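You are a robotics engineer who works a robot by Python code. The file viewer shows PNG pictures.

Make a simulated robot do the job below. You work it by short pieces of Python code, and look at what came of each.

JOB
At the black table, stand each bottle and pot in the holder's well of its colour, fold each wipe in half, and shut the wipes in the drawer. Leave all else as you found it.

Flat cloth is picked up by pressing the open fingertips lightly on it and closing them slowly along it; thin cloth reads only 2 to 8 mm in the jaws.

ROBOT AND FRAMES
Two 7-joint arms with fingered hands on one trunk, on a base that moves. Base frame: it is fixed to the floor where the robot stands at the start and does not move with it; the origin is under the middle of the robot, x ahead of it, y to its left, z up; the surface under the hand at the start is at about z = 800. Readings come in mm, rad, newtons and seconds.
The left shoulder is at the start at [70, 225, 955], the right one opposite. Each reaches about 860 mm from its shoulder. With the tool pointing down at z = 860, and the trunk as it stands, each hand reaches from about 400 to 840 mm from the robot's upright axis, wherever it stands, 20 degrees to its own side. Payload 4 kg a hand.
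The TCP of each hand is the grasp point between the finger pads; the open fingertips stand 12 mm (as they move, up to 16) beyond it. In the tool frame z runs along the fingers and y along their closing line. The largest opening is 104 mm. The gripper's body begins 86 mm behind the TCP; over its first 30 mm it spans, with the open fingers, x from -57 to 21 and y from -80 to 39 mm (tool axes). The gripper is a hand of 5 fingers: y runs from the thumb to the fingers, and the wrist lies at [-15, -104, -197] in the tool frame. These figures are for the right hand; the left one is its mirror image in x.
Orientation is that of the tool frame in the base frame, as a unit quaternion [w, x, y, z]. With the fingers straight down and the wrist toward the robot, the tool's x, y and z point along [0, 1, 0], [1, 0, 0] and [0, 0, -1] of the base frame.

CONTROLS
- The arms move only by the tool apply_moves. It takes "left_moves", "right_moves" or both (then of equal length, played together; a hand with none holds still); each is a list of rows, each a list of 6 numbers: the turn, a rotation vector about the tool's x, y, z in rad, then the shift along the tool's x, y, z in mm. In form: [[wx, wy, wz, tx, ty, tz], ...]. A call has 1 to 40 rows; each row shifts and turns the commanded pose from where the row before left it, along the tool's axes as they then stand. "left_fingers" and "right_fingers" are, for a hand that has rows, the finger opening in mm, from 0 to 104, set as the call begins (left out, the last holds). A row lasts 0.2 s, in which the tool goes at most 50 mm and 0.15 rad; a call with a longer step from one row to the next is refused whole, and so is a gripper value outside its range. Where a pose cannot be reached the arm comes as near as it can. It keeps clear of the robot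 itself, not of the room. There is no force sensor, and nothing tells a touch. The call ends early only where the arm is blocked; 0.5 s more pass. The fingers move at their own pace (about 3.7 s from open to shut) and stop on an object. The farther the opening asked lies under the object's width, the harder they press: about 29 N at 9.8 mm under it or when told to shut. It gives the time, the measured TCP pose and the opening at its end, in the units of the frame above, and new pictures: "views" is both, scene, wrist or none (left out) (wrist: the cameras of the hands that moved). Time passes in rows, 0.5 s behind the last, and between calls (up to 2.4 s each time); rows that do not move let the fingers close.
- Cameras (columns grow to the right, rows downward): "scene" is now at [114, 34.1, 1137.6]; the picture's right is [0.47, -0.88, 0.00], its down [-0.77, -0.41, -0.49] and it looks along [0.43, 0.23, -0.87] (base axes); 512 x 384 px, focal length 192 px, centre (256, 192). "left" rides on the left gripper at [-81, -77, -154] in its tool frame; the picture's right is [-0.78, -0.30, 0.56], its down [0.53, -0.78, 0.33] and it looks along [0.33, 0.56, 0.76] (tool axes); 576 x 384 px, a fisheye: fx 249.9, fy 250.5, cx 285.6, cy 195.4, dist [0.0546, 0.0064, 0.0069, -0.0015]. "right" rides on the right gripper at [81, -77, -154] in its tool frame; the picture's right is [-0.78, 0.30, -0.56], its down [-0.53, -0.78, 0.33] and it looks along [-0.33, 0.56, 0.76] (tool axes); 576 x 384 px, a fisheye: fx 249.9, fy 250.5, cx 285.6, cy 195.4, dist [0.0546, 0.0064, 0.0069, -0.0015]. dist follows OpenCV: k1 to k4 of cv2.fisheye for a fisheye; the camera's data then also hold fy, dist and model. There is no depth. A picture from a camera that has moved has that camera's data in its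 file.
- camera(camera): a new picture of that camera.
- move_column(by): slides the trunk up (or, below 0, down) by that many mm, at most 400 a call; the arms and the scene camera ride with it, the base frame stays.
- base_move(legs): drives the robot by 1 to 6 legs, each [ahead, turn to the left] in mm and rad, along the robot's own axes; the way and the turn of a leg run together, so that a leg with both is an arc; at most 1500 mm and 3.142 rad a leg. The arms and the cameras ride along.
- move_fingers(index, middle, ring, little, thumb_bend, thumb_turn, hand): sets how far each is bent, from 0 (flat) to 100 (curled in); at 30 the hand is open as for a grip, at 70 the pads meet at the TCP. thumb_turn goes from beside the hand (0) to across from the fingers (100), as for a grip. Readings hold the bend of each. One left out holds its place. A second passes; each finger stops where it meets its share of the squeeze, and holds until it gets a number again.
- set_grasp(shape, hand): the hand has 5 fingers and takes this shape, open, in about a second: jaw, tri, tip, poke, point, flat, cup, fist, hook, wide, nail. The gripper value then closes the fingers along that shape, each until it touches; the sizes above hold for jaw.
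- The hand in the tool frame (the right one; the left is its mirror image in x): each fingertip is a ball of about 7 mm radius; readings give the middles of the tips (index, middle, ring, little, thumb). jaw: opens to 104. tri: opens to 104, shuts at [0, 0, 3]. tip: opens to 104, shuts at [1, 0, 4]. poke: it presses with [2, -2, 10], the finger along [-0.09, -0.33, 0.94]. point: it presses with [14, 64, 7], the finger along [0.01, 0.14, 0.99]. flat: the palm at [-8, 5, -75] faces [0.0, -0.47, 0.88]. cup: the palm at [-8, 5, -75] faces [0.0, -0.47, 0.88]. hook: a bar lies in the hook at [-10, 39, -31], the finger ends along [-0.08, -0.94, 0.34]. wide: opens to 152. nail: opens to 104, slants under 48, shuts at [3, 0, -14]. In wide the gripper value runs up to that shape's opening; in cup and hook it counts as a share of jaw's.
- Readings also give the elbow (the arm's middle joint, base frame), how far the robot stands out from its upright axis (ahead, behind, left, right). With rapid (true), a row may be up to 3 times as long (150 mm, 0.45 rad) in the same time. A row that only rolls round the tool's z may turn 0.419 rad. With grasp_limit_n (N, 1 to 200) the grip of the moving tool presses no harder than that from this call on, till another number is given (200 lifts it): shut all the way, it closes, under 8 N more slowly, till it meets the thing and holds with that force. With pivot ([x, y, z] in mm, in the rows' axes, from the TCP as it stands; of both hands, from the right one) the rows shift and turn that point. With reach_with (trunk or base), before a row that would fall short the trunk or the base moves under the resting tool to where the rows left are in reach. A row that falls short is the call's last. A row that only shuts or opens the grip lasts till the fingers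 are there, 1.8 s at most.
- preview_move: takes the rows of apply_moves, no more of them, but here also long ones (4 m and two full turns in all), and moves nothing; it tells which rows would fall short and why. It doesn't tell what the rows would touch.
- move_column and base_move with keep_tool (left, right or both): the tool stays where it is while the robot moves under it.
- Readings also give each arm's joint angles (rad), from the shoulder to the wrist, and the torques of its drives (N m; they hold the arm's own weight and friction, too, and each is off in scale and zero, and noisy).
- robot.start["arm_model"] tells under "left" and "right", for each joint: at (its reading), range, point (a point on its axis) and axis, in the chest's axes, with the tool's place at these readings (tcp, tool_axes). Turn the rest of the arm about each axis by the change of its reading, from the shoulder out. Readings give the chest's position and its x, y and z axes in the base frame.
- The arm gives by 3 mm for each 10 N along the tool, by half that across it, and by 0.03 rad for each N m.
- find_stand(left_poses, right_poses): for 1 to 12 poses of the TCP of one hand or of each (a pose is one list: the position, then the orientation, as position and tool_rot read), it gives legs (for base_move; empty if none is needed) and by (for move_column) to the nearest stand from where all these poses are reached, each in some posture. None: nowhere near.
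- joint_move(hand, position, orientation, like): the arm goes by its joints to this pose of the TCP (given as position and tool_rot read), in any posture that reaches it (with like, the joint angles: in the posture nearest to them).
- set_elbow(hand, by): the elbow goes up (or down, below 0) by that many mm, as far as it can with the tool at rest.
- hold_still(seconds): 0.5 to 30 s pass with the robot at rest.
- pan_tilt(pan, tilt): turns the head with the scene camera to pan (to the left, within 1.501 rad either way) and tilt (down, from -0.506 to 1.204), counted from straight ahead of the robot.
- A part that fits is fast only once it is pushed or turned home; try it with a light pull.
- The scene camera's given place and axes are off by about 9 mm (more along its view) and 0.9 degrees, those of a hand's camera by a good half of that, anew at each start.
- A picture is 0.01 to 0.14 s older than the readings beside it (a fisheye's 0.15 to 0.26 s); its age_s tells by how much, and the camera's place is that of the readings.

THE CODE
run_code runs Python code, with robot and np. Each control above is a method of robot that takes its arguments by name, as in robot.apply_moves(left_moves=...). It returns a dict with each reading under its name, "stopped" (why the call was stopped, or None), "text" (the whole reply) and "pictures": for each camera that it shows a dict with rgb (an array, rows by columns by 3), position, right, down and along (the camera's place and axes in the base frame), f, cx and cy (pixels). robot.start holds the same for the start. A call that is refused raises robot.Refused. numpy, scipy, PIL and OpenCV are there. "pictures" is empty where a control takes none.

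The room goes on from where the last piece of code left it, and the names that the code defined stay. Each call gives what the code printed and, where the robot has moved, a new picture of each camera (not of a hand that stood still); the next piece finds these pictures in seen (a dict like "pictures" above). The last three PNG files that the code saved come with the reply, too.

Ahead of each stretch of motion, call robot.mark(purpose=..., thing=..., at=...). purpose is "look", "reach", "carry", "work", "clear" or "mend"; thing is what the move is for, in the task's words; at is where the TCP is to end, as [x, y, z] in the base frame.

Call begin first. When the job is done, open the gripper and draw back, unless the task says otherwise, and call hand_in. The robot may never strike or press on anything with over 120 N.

Request:
begin()

```text
The code runs in /workdir/runs/start0.
time_s: 0.0
left_position: [432.2, 340.5, 872.9]
left_tool_rot: [0.0, 0.707, 0.707, 0.0]
left_opening: 103.7
left_shape: jaw
left_bend: [30.0, 30.0, 30.0, 30.0, 30.0, 97.0]
left_fingertips: [[-5.9, 57.6, 2.8], [11.0, 58.6, 4.2], [27.9, 60.0, -0.2], [43.4, 57.6, -18.7], [0.1, -58.9, 2.4]]
left_joint angles: [0.682, 1.004, 0.031, 2.257, 1.15, -1.97, 0.6]
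left_joint torques: [9.86, 6.97, 4.77, -0.16, -0.49, 0.72, 0.01]
left_elbow: [197.0, 503.0, 830.0]
right_position: [589.2, 1.9, 915.8]
right_tool_rot: [0.0, 0.707, 0.707, 0.0]
right_opening: 103.7
right_shape: jaw
right_bend: [30.0, 30.0, 30.0, 30.0, 30.0, 97.0]
right_fingertips: [[6.2, 58.0, 3.0], [-10.2, 58.5, 3.6], [-28.1, 59.9, 0.4], [-43.1, 57.7, -19.4], [0.4, -58.9, 1.4]]
right_joint angles: [1.784, 0.272, -1.367, 1.52, -1.991, 1.625, -1.948]
right_joint torques: [18.09, 0.11, 6.3, -0.32, -0.69, -0.36, 0.16]
right_elbow: [385.0, -295.0, 1027.0]
trunk travel left (down, up): [-450.0, 490.0]
robot x, y, heading: [-1.5, -1.0, -0.001]
stands out: [660.0, 270.0, 580.0, 360.0]
chest position: [0.2, 0.1, 954.9]
chest axes: [[1.0, 0.0, -0.0002], [0.0, 1.0, -0.0002], [0.0002, 0.0002, 1.0]]
head pan, tilt: [0.489, 1.058]
at 0 s; pictures: scene, right, left
```

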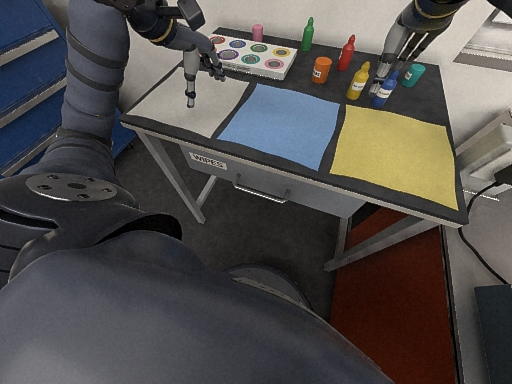

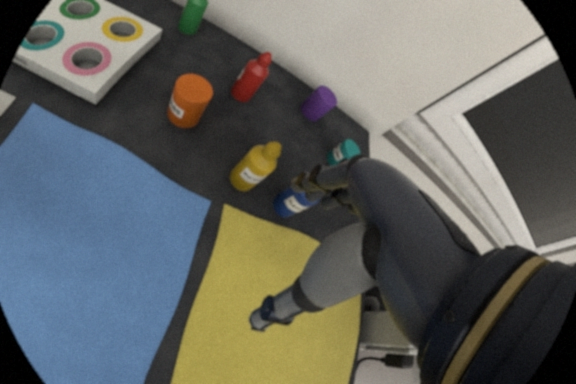

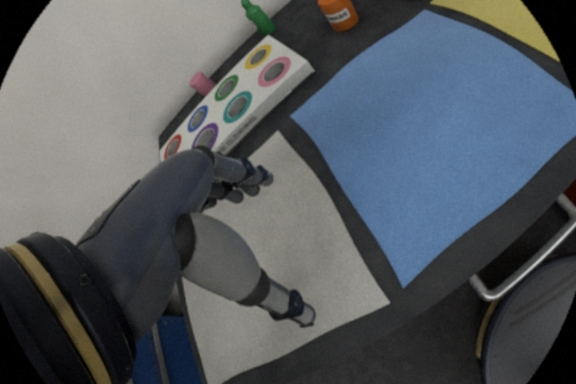

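```python
import numpy as np, cv2, json
from PIL import Image
print(robot.start.keys())
for k,v in robot.start['pictures'].items():
    print(k,{a:(b if a!='rgb' else b.shape) for a,b in v.items()})
print(robot.start['arm_model'])
S0=robot.start['pictures']
def up(p,name,box=None,s=3):
    im=p['rgb'] if isinstance(p,dict) else p
    im=Image.fromarray(np.asarray(im).astype(np.uint8))
    if box: im=im.crop(box)
    im=im.resize((int(im.width*s),int(im.height*s)),Image.BICUBIC); im.save(name)
up(S0['scene'],'a.png',(100,0,490,280),4)
up(S0['right'],'b.png',None,2.5)
up(S0['left'],'c.png',None,2.5)
```

```text
dict_keys(['stopped', 'text', 'time_s', 'left_position', 'left_tool_rot', 'left_opening', 'left_shape', 'left_bend', 'left_fingertips', 'left_joint angles', 'left_joint torques', 'left_elbow', 'right_position', 'right_tool_rot', 'right_opening', 'right_shape', 'right_bend', 'right_fingertips', 'right_joint angles', 'right_joint torques', 'right_elbow', 'trunk travel left (down, up)', 'robot x, y, heading', 'stands out', 'chest position', 'chest axes', 'head pan, tilt', 'pictures', 'arm_model'])
scene {'position': array([ 114. ,   34.1, 1137.6]), 'right': array([ 4.700e-01, -8.827e-01,  1.000e-04]), 'down': array([-0.769 , -0.4095, -0.4909]), 'along': array([ 0.4334,  0.2307, -0.8712]), 'f': 191.5, 'cx': 256.0, 'cy': 192.0, 'age_s': 0.118, 'rgb': (384, 512, 3)}
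right {'position': array([ 511.4,   82.6, 1069.5]), 'right': array([ 0.2973, -0.7751,  0.5575]), 'down': array([-0.7762, -0.5362, -0.3315]), 'along': array([ 0.5559, -0.3342, -0.7612]), 'f': 249.9, 'cx': 285.6, 'cy': 195.4, 'fy': 250.5, 'dist': array([ 0.0546,  0.0064,  0.0069, -0.0015]), 'model': 'fisheye', 'age_s': 0.19, 'rgb': (384, 576, 3)}
left {'position': array([ 356.1,  259.7, 1027.2]), 'right': array([-0.295 , -0.7774, -0.5555]), 'down': array([-0.7779,  0.5329, -0.3328]), 'along': array([ 0.5548,  0.334 , -0.762 ]), 'f': 249.9, 'cx': 285.6, 'cy': 195.4, 'fy': 250.5, 'dist': array([ 0.0546,  0.0064,  0.0069, -0.0015]), 'model': 'fisheye', 'age_s': 0.235, 'rgb': (384, 576, 3)}
{'left': {'at': [0.68312, 1.00269, 0.03124, 2.25601, 1.15035, -1.97083, 0.60109], 'range': [[-1.15192, 2.96706], [-0.40143, 2.56563], [-2.56563, 2.56563], [0.03491, 2.51327], [-2.86234, 2.86234], [-2.00713, 2.00713], [-3.00197, 3.00197]], 'point': [[69.9, 154.9, 0.1], [69.9, 224.9, 0.1], [103.5, 308.3, -41.2], [197.1, 503.4, -124.5], [248.9, 465.0, -46.5], [327.4, 355.3, 115.5], [360.5, 355.3, 71.6]], 'axis': [[0.0, -1.0, -0.0002], [0.7755, -0.0001, 0.6314], [-0.3397, -0.843, 0.4171], [0.5562, -0.5376, -0.6337], [-0.3723, 0.5205, -0.7684], [-0.4512, -0.825, -0.3402], [-0.602, 0.0, 0.7985]], 'slides': [False, False, False, False, False, False, False], 'tcp': [431.9, 340.3, -81.7], 'tool_axes': [[-0.0004, 1.0, -0.0003], [1.0, 0.0004, 0.0003], [0.0003, -0.0003, -1.0]]}, 'right': {'at': [1.78408, 0.27175, -1.36589, 1.51983, -1.99055, 1.62473, -1.94814], 'range': [[-1.15192, 2.96706], [-0.40143, 2.56563], [-2.56563, 2.56563], [0.03491, 2.51327], [-2.86234, 2.86234], [-2.00713, 2.00713], [-3.00197, 3.00197]], 'point': [[69.9, -155.1, 0.1], [69.9, -225.1, 0.0], [163.1, -251.7, 20.2], [384.8, -294.9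, 72.5], [429.3, -209.1, 102.6], [484.4, -13.4, 158.4], [517.5, -13.4, 114.5]], 'axis': [[0.0, -1.0, -0.0002], [0.2119, 0.0001, -0.9773], [0.9414, -0.2684, 0.2041], [-0.2609, -0.1962, 0.9452], [0.2613, 0.9282, 0.2648], [-0.7423, 0.3686, -0.5595], [0.602, 0.0002, -0.7985]], 'slides': [False, False, False, False, False, False, False], 'tcp': [588.9, 1.6, -38.8], 'tool_axes': [[0.0, 1.0, 0.0002], [1.0, 0.0, 0.0002], [0.0002, 0.0002, -1.0]]}}
at 0 s; pictures: a.png, b.png, c.png
```

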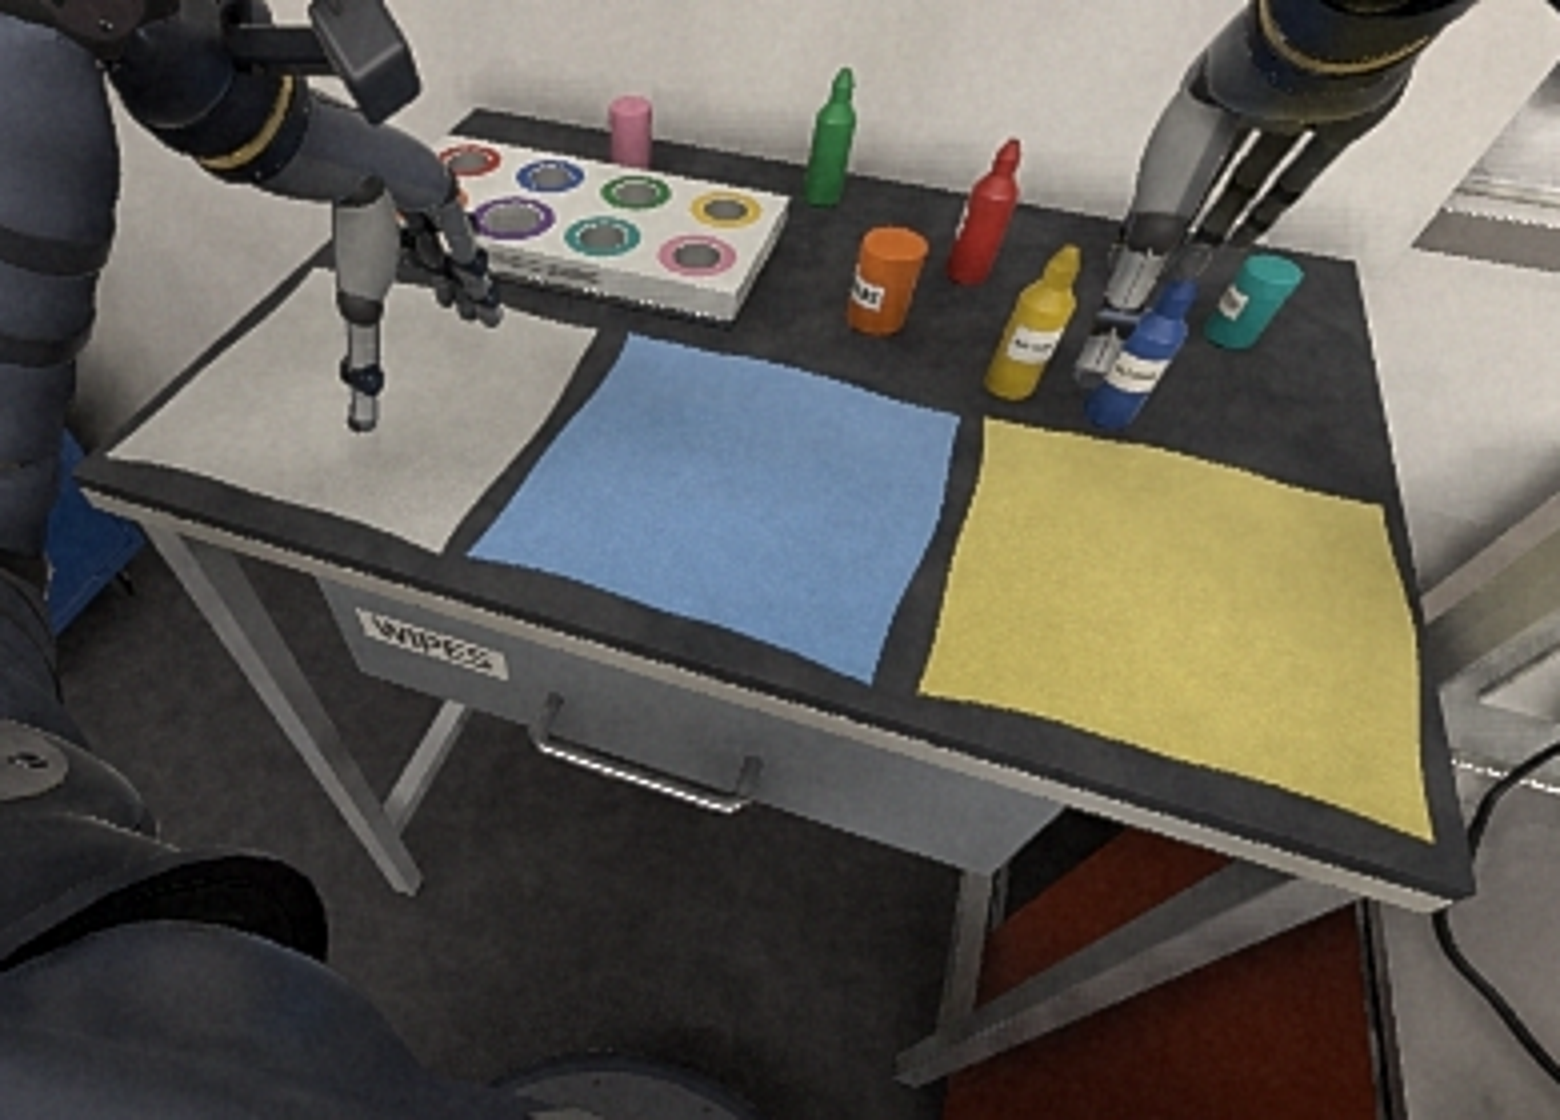

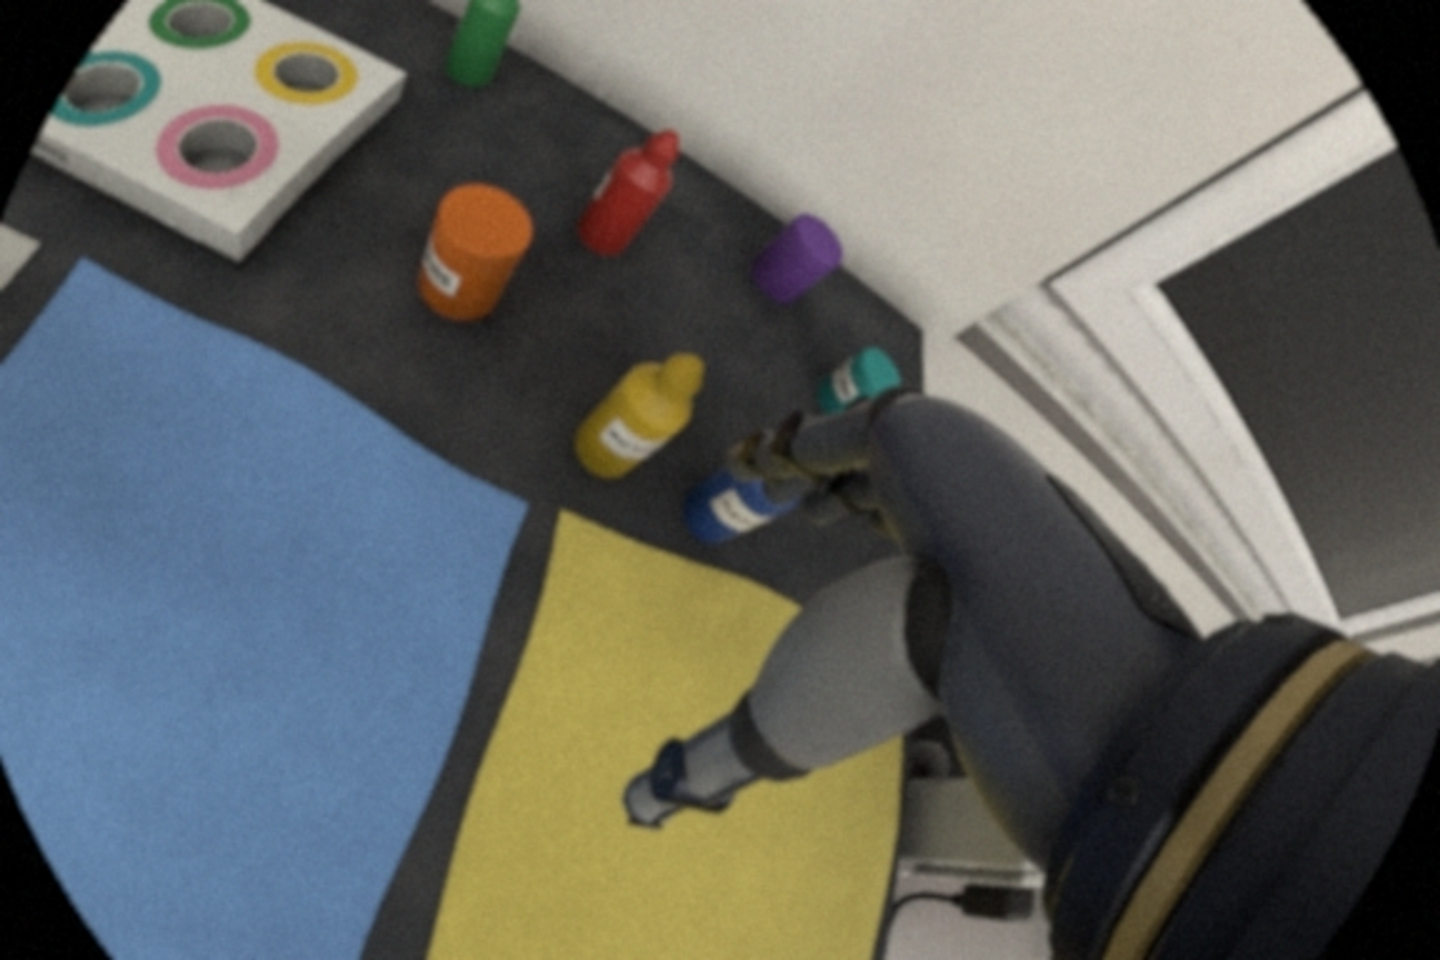

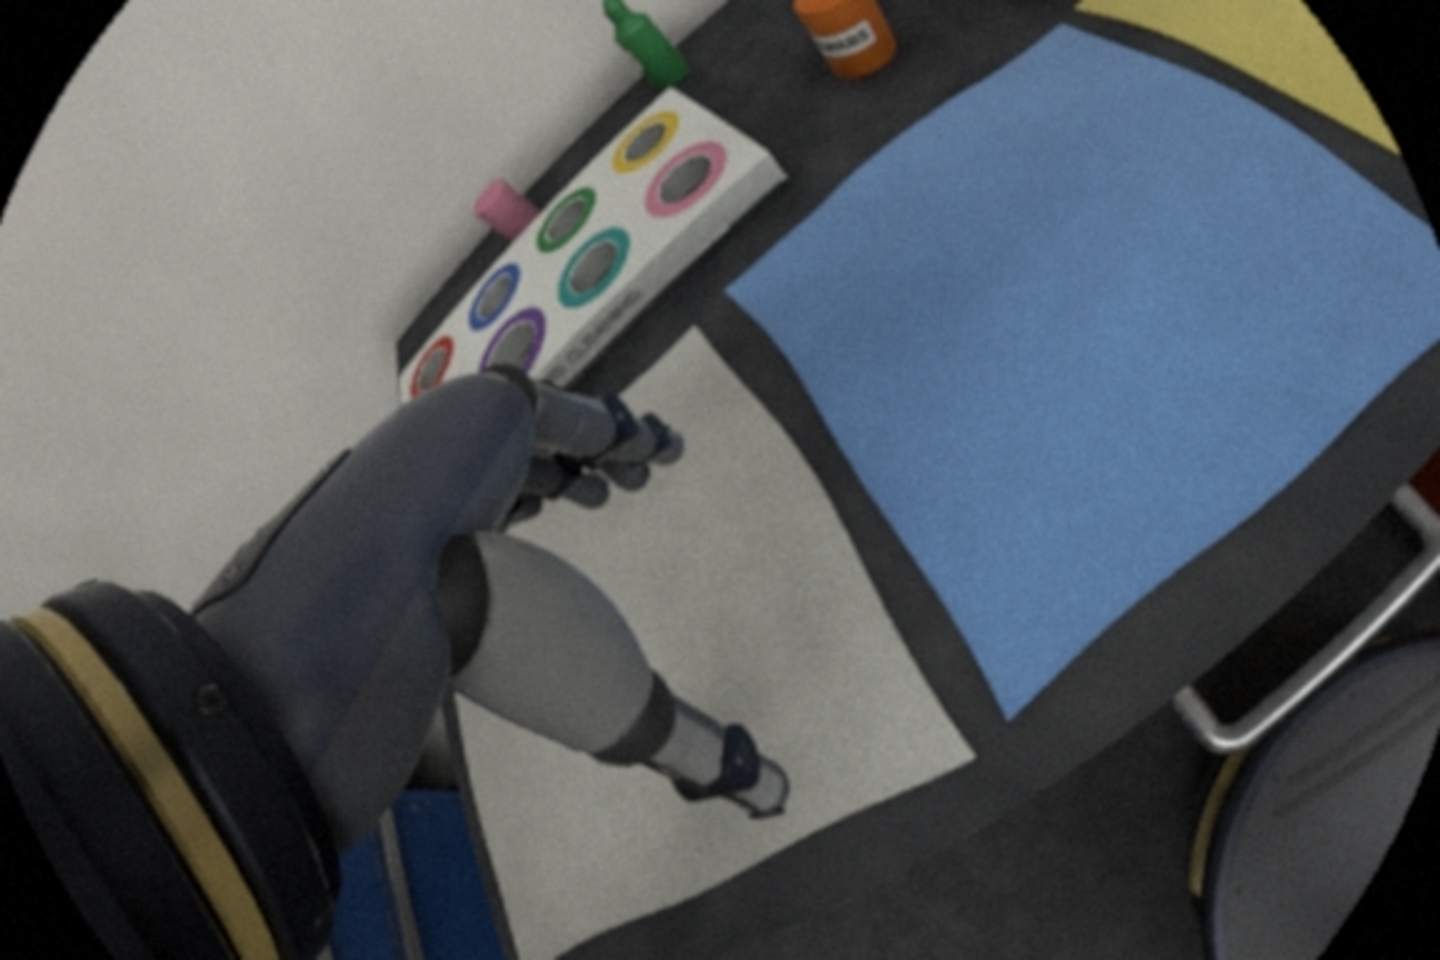

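```python
from scipy.spatial.transform import Rotation as Rot
from scipy.optimize import least_squares
np.set_printoptions(precision=1,suppress=True,linewidth=150)
def camR(p): return np.array([p['right'],p['down'],p['along']],float)
def ray(p,uv):
    uv=np.array(uv,float)
    if 'dist' in p and p.get('model')=='fisheye':
        x=(uv[...,0]-p['cx'])/p['f']; y=(uv[...,1]-p['cy'])/p['fy']
        td=np.hypot(x,y)+1e-12; t=td.copy(); k=p['dist']
        for i in range(20):
            t=td/(1+k[0]*t**2+k[1]*t**4+k[2]*t**6+k[3]*t**8)
        d=np.stack([x/td*np.sin(t),y/td*np.sin(t),np.cos(t)],-1)
    else:
        d=np.stack([(uv[...,0]-p['cx'])/p['f'],(uv[...,1]-p['cy'])/p['f'],np.ones(uv.shape[:-1])],-1)
        d/=np.linalg.norm(d,axis=-1,keepdims=True)
    return d@camR(p)
def proj(p,X):
    c=(np.array(X,float)-p['position'])@camR(p).T
    if 'dist' in p and p.get('model')=='fisheye':
        r=np.hypot(c[...,0],c[...,1])+1e-12; t=np.arctan2(r,c[...,2]); k=p['dist']
        td=t*(1+k[0]*t**2+k[1]*t**4+k[2]*t**6+k[3]*t**8)
        return np.stack([p['cx']+p['f']*td*c[...,0]/r,p['cy']+p['fy']*td*c[...,1]/r],-1)
    return np.stack([p['cx']+p['f']*c[...,0]/c[...,2],p['cy']+p['f']*c[...,1]/c[...,2]],-1)
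def onz(p,uv,z):
    d=ray(p,uv); t=(z-p['position'][2])/d[...,2]
    return p['position']+d*t[...,None]
def tri(obs):
    A=np.zeros((3,3));b=np.zeros(3)
    for p,uv in obs:
        d=ray(p,uv); M=np.eye(3)-np.outer(d,d); A+=M; b+=M@p['position']
    X=np.linalg.solve(A,b)
    return X,[np.round(proj(p,X)-uv,1) for p,uv in obs]
def avg(cam,n=6):
    ps=[robot.camera(camera=cam)['pictures'][cam] for i in range(n)]
    p=dict(ps[-1]); p['rgb']=np.mean([q['rgb'].astype(float) for q in ps],0)
    return p
A0={c:avg(c,8) for c in ['scene','left','right']}
for c in A0: print(c,A0[c]['position'],np.round(A0[c]['along'],4).tolist())
def ortho(p,z,x0,x1,y0,y1,s=2):
    # top view: up = +x, left = +y
    xs=np.arange(x1,x0,-1/s); ys=np.arange(y1,y0,-1/s)
    X,Y=np.meshgrid(xs,ys,indexing='ij')
    uv=proj(p,np.stack([X,Y,np.full_like(X,z)],-1)).astype(np.float32)
    return cv2.remap(np.clip(p['rgb'],0,255).astype(np.uint8),uv[...,0],uv[...,1],cv2.INTER_CUBIC)
def grid(im,x0,x1,y0,y1,s,step=50):
    im=im.copy()
    ov=im.copy()
    for x in np.arange(np.ceil(x0/step)*step,x1,step):
        r=int(round((x1-x)*s)); cv2.line(ov,(0,r),(im.shape[1],r),(255,255,0),1); cv2.putText(im,str(int(x)),(2,r-2),0,0.45,(255,0,0),1)
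    for y in np.arange(np.ceil(y0/step)*step,y1,step):
        c=int(round((y1-y)*s)); cv2.line(ov,(c,0),(c,im.shape[0]),(255,255,0),1); cv2.putText(im,str(int(y)),(c+2,12),0,0.45,(255,0,0),1)
    return cv2.addWeighted(im,0.75,ov,0.25,0)
def osave(p,name,z,x0,x1,y0,y1,s=1.5,step=50):
    Image.fromarray(grid(ortho(p,z,x0,x1,y0,y1,s),x0,x1,y0,y1,s,step)).save(name)
for c,n in zip(['scene','left','right'],'abc'):
    osave(A0[c],n+'.png',800,250,950,-350,700,1.4)
```

```text
scene [ 114.    34.1 1137.6] [0.4334, 0.2307, -0.8712]
left [ 356.1  259.7 1027.2] [0.5548, 0.334, -0.762]
right [ 511.4   82.6 1069.5] [0.5559, -0.3342, -0.7612]
at 0 s; pictures: a.png, b.png, c.png
```

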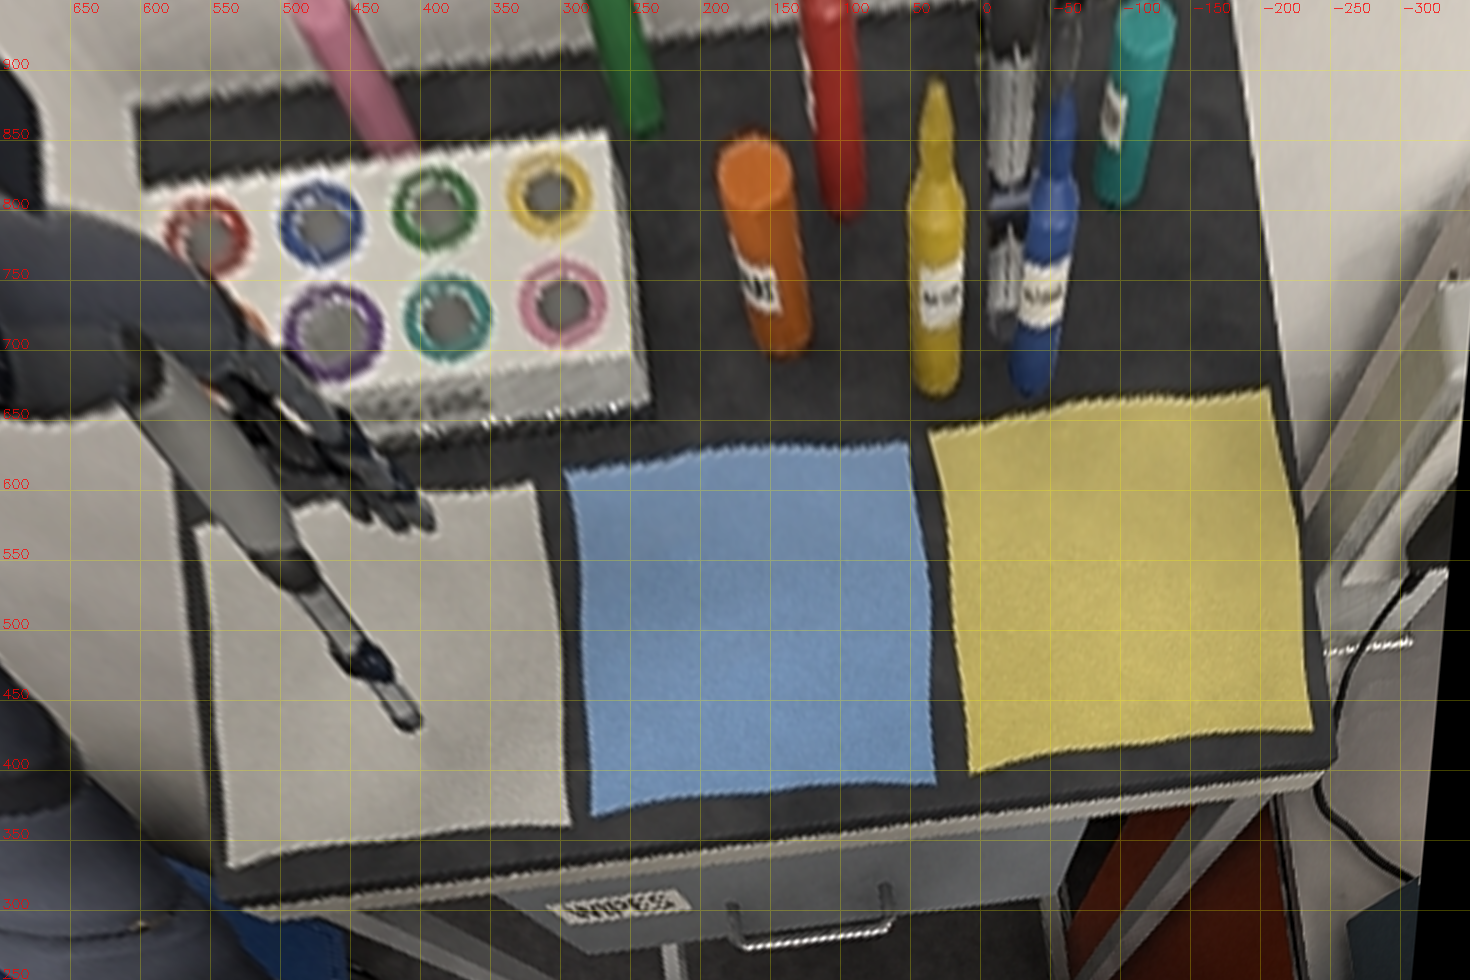

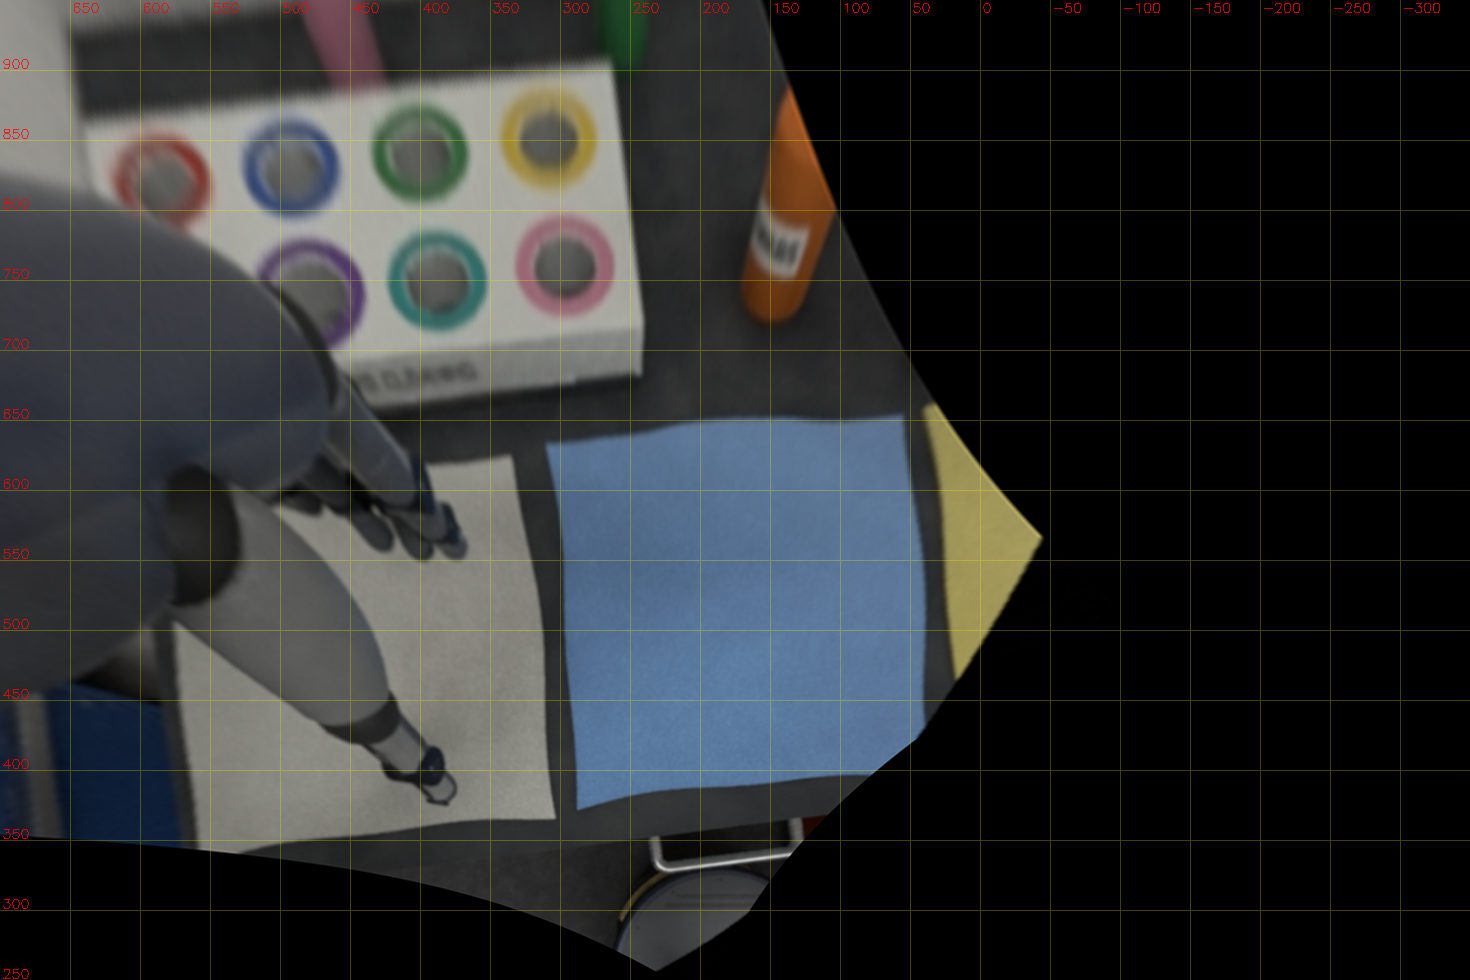

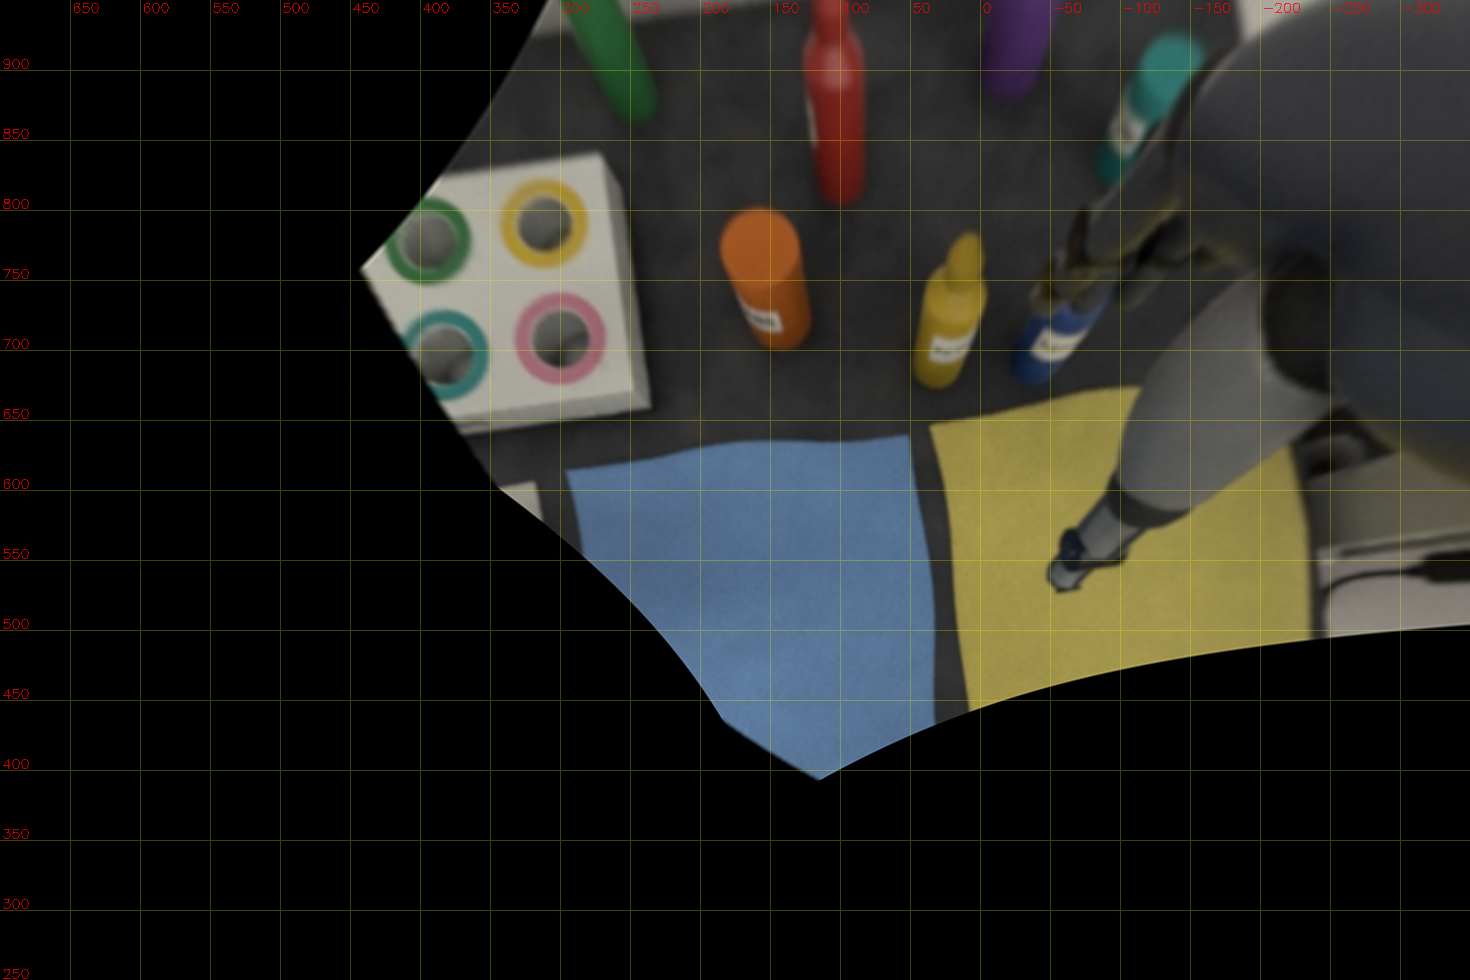

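```python
def q2R(q): return Rot.from_quat([q[1],q[2],q[3],q[0]]).as_matrix()
def R2q(R):
    q=Rot.from_matrix(R).as_quat(); return [q[3],q[0],q[1],q[2]]
def tipsW(st,h):
    return np.array(st[h+'_position'])+np.array(st[h+'_fingertips'])@q2R(st[h+'_tool_rot']).T
def zoom(p,name,box,s=6,pts=None,tick=10,gain=1.0,ret=False):
    x0,y0,x1,y1=box
    im=np.clip(np.asarray(p['rgb'],float),0,255)
    if gain!=1: im=255*(im/255)**(1/gain)
    M=np.array([[s,0,-x0*s],[0,s,-y0*s]],float)
    out=cv2.warpAffine(im.astype(np.float32),M,(int((x1-x0)*s),int((y1-y0)*s)),flags=cv2.INTER_CUBIC)
    out=np.ascontiguousarray(np.clip(out,0,255).astype(np.uint8))
    if tick:
        for x in range(int(np.ceil(x0/tick)*tick),int(x1),tick):
            c=int((x-x0)*s); cv2.line(out,(c,0),(c,6),(255,255,0),1)
            if x%(2*tick)==0: cv2.putText(out,str(x),(c-10,18),0,0.4,(255,255,0),1)
        for y in range(int(np.ceil(y0/tick)*tick),int(y1),tick):
            r=int((y-y0)*s); cv2.line(out,(0,r),(6,r),(255,255,0),1)
            if y%(2*tick)==0: cv2.putText(out,str(y),(8,r+4),0,0.4,(255,255,0),1)
    if pts is not None:
        for u in np.array(pts).reshape(-1,2):
            if np.all(np.abs(u)<3000): cv2.circle(out,(int(round((u[0]-x0)*s)),int(round((u[1]-y0)*s))),2,(255,0,255),-1)
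    if ret: return out
    Image.fromarray(out).save(name)
st0=robot.start
T=np.vstack([tipsW(st0,'left'),tipsW(st0,'right')])
zoom(A0['scene'],'a.png',(110,0,330,170),7,proj(A0['scene'],T),gain=1.3)
zoom(A0['scene'],'b.png',(280,0,480,230),6,proj(A0['scene'],T),gain=1.3)
zoom(A0['left'],'c.png',(140,0,440,340),4,proj(A0['left'],T),gain=1.3)
```

```text
at 0 s; pictures: a.png, b.png, c.png
```

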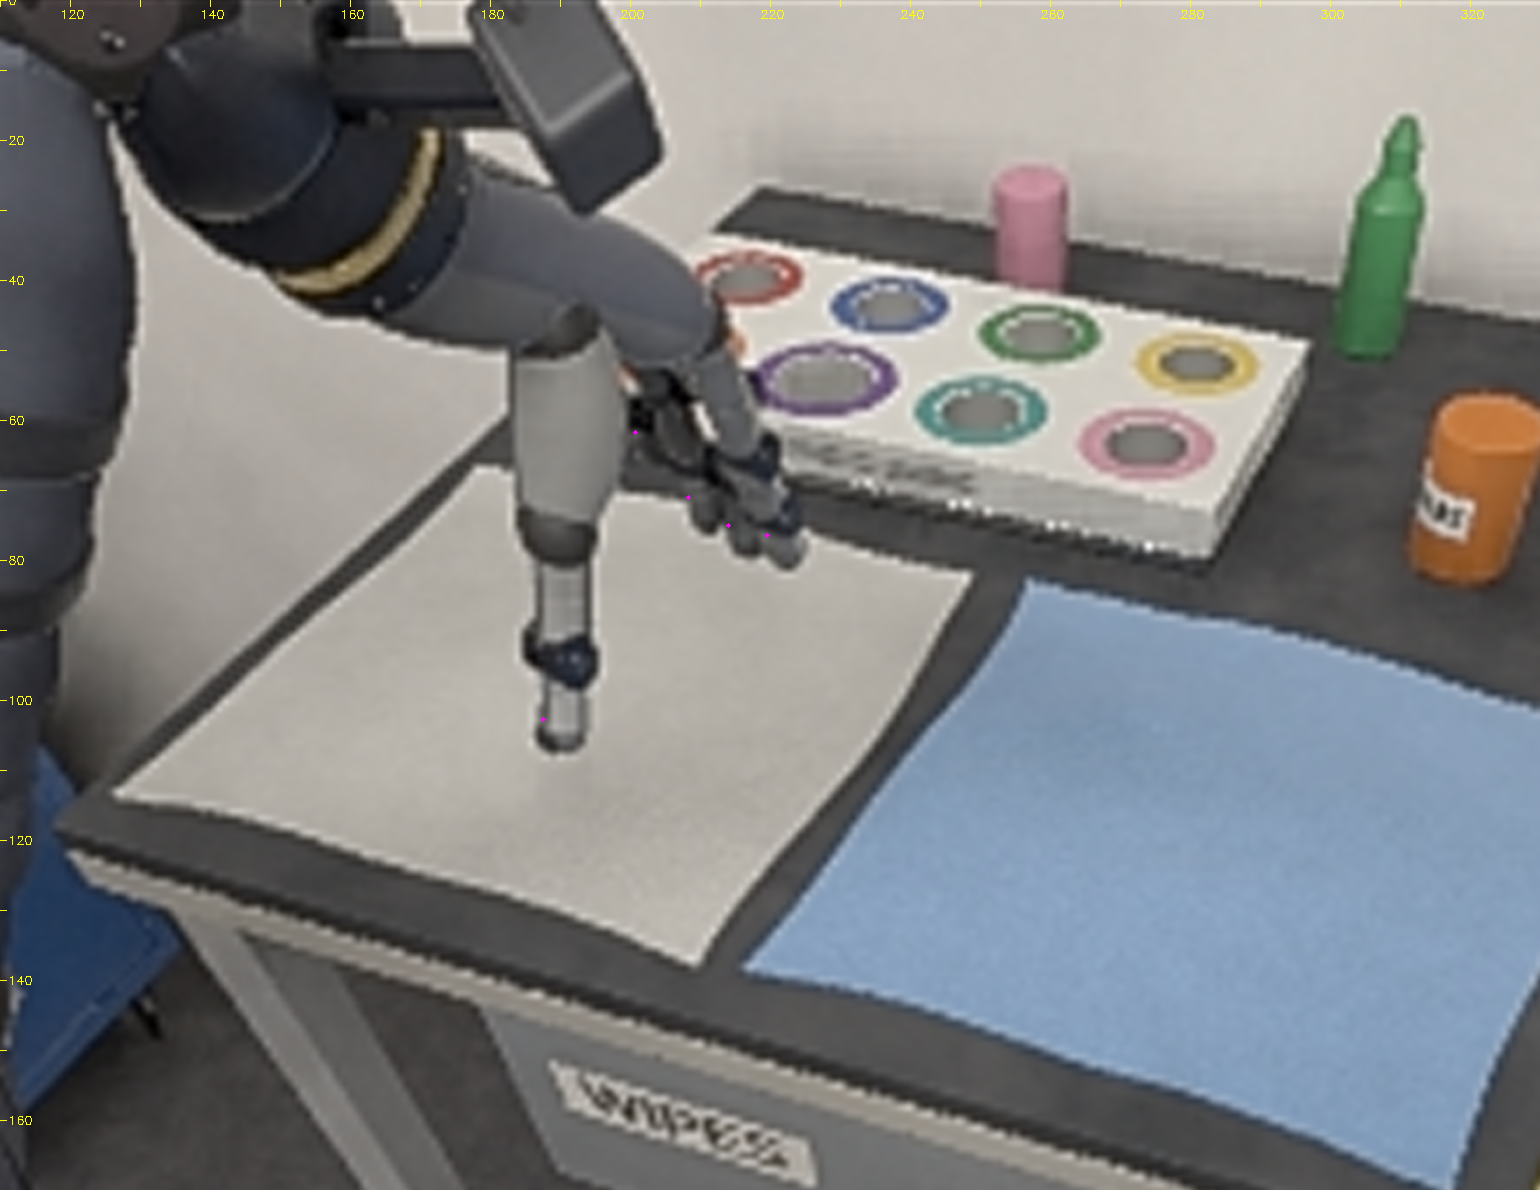

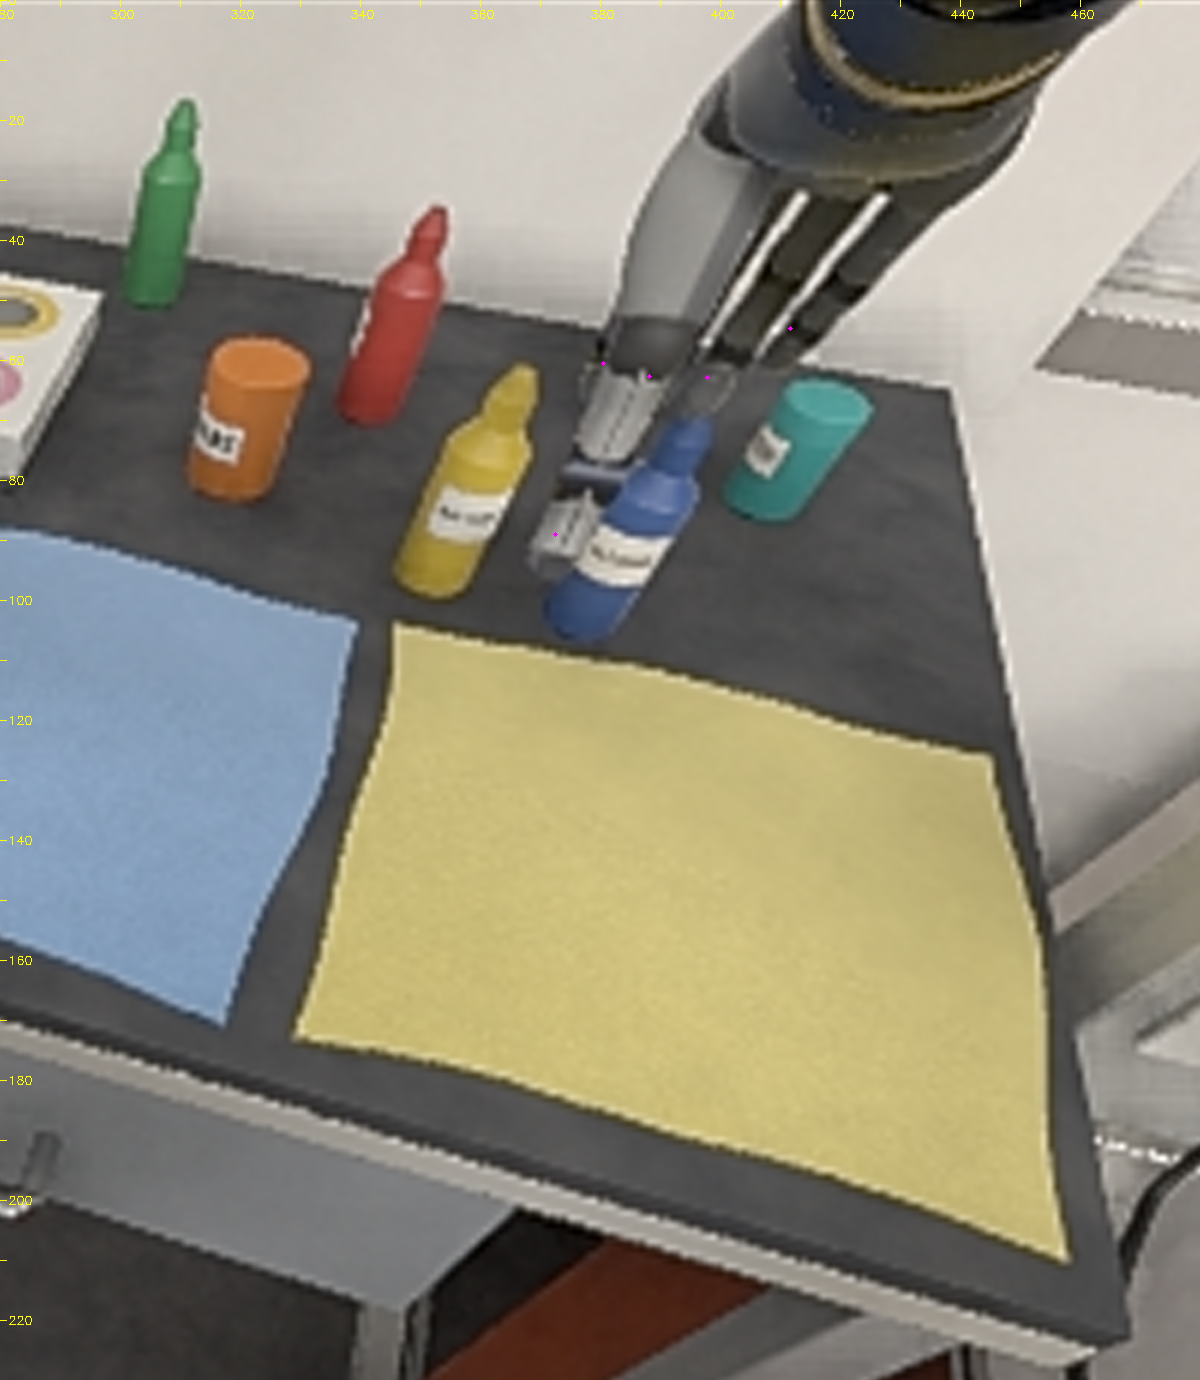

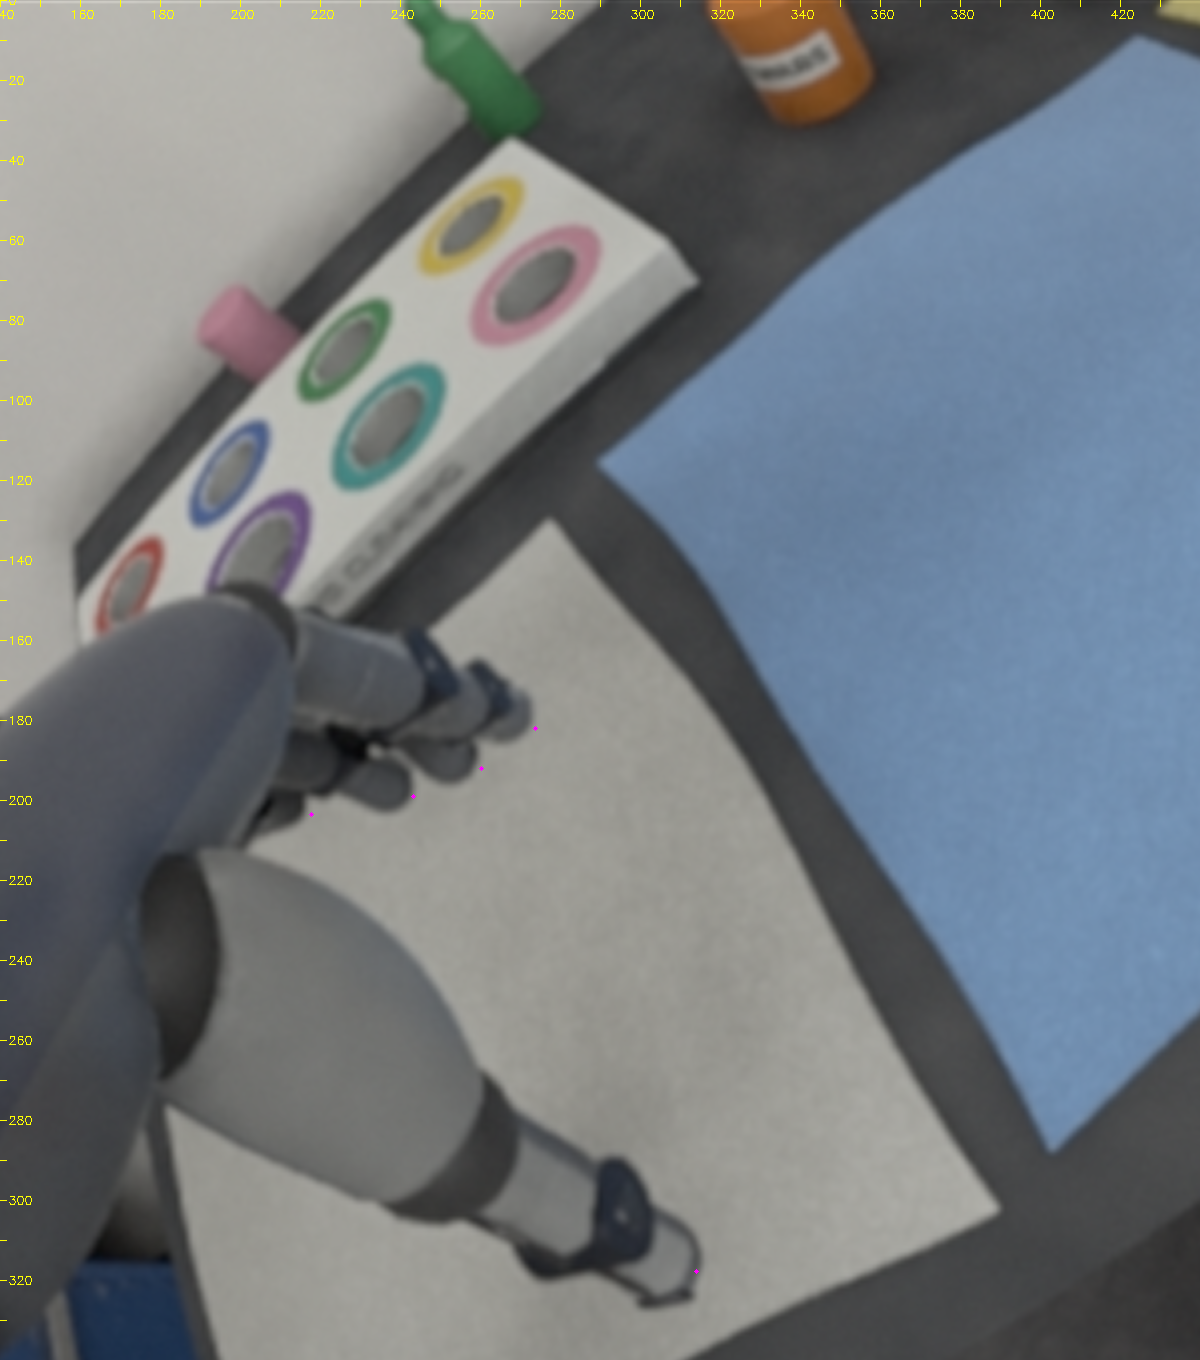

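```python
zoom(A0['right'],'a.png',(0,0,240,130),6,None,gain=1.3)
zoom(A0['right'],'b.png',(180,40,390,340),4.5,proj(A0['right'],T),gain=1.3)
zoom(A0['scene'],'c.png',(170,130,380,230),7,None,gain=1.3)
```

```text
at 0 s; pictures: a.png, b.png, c.png
```

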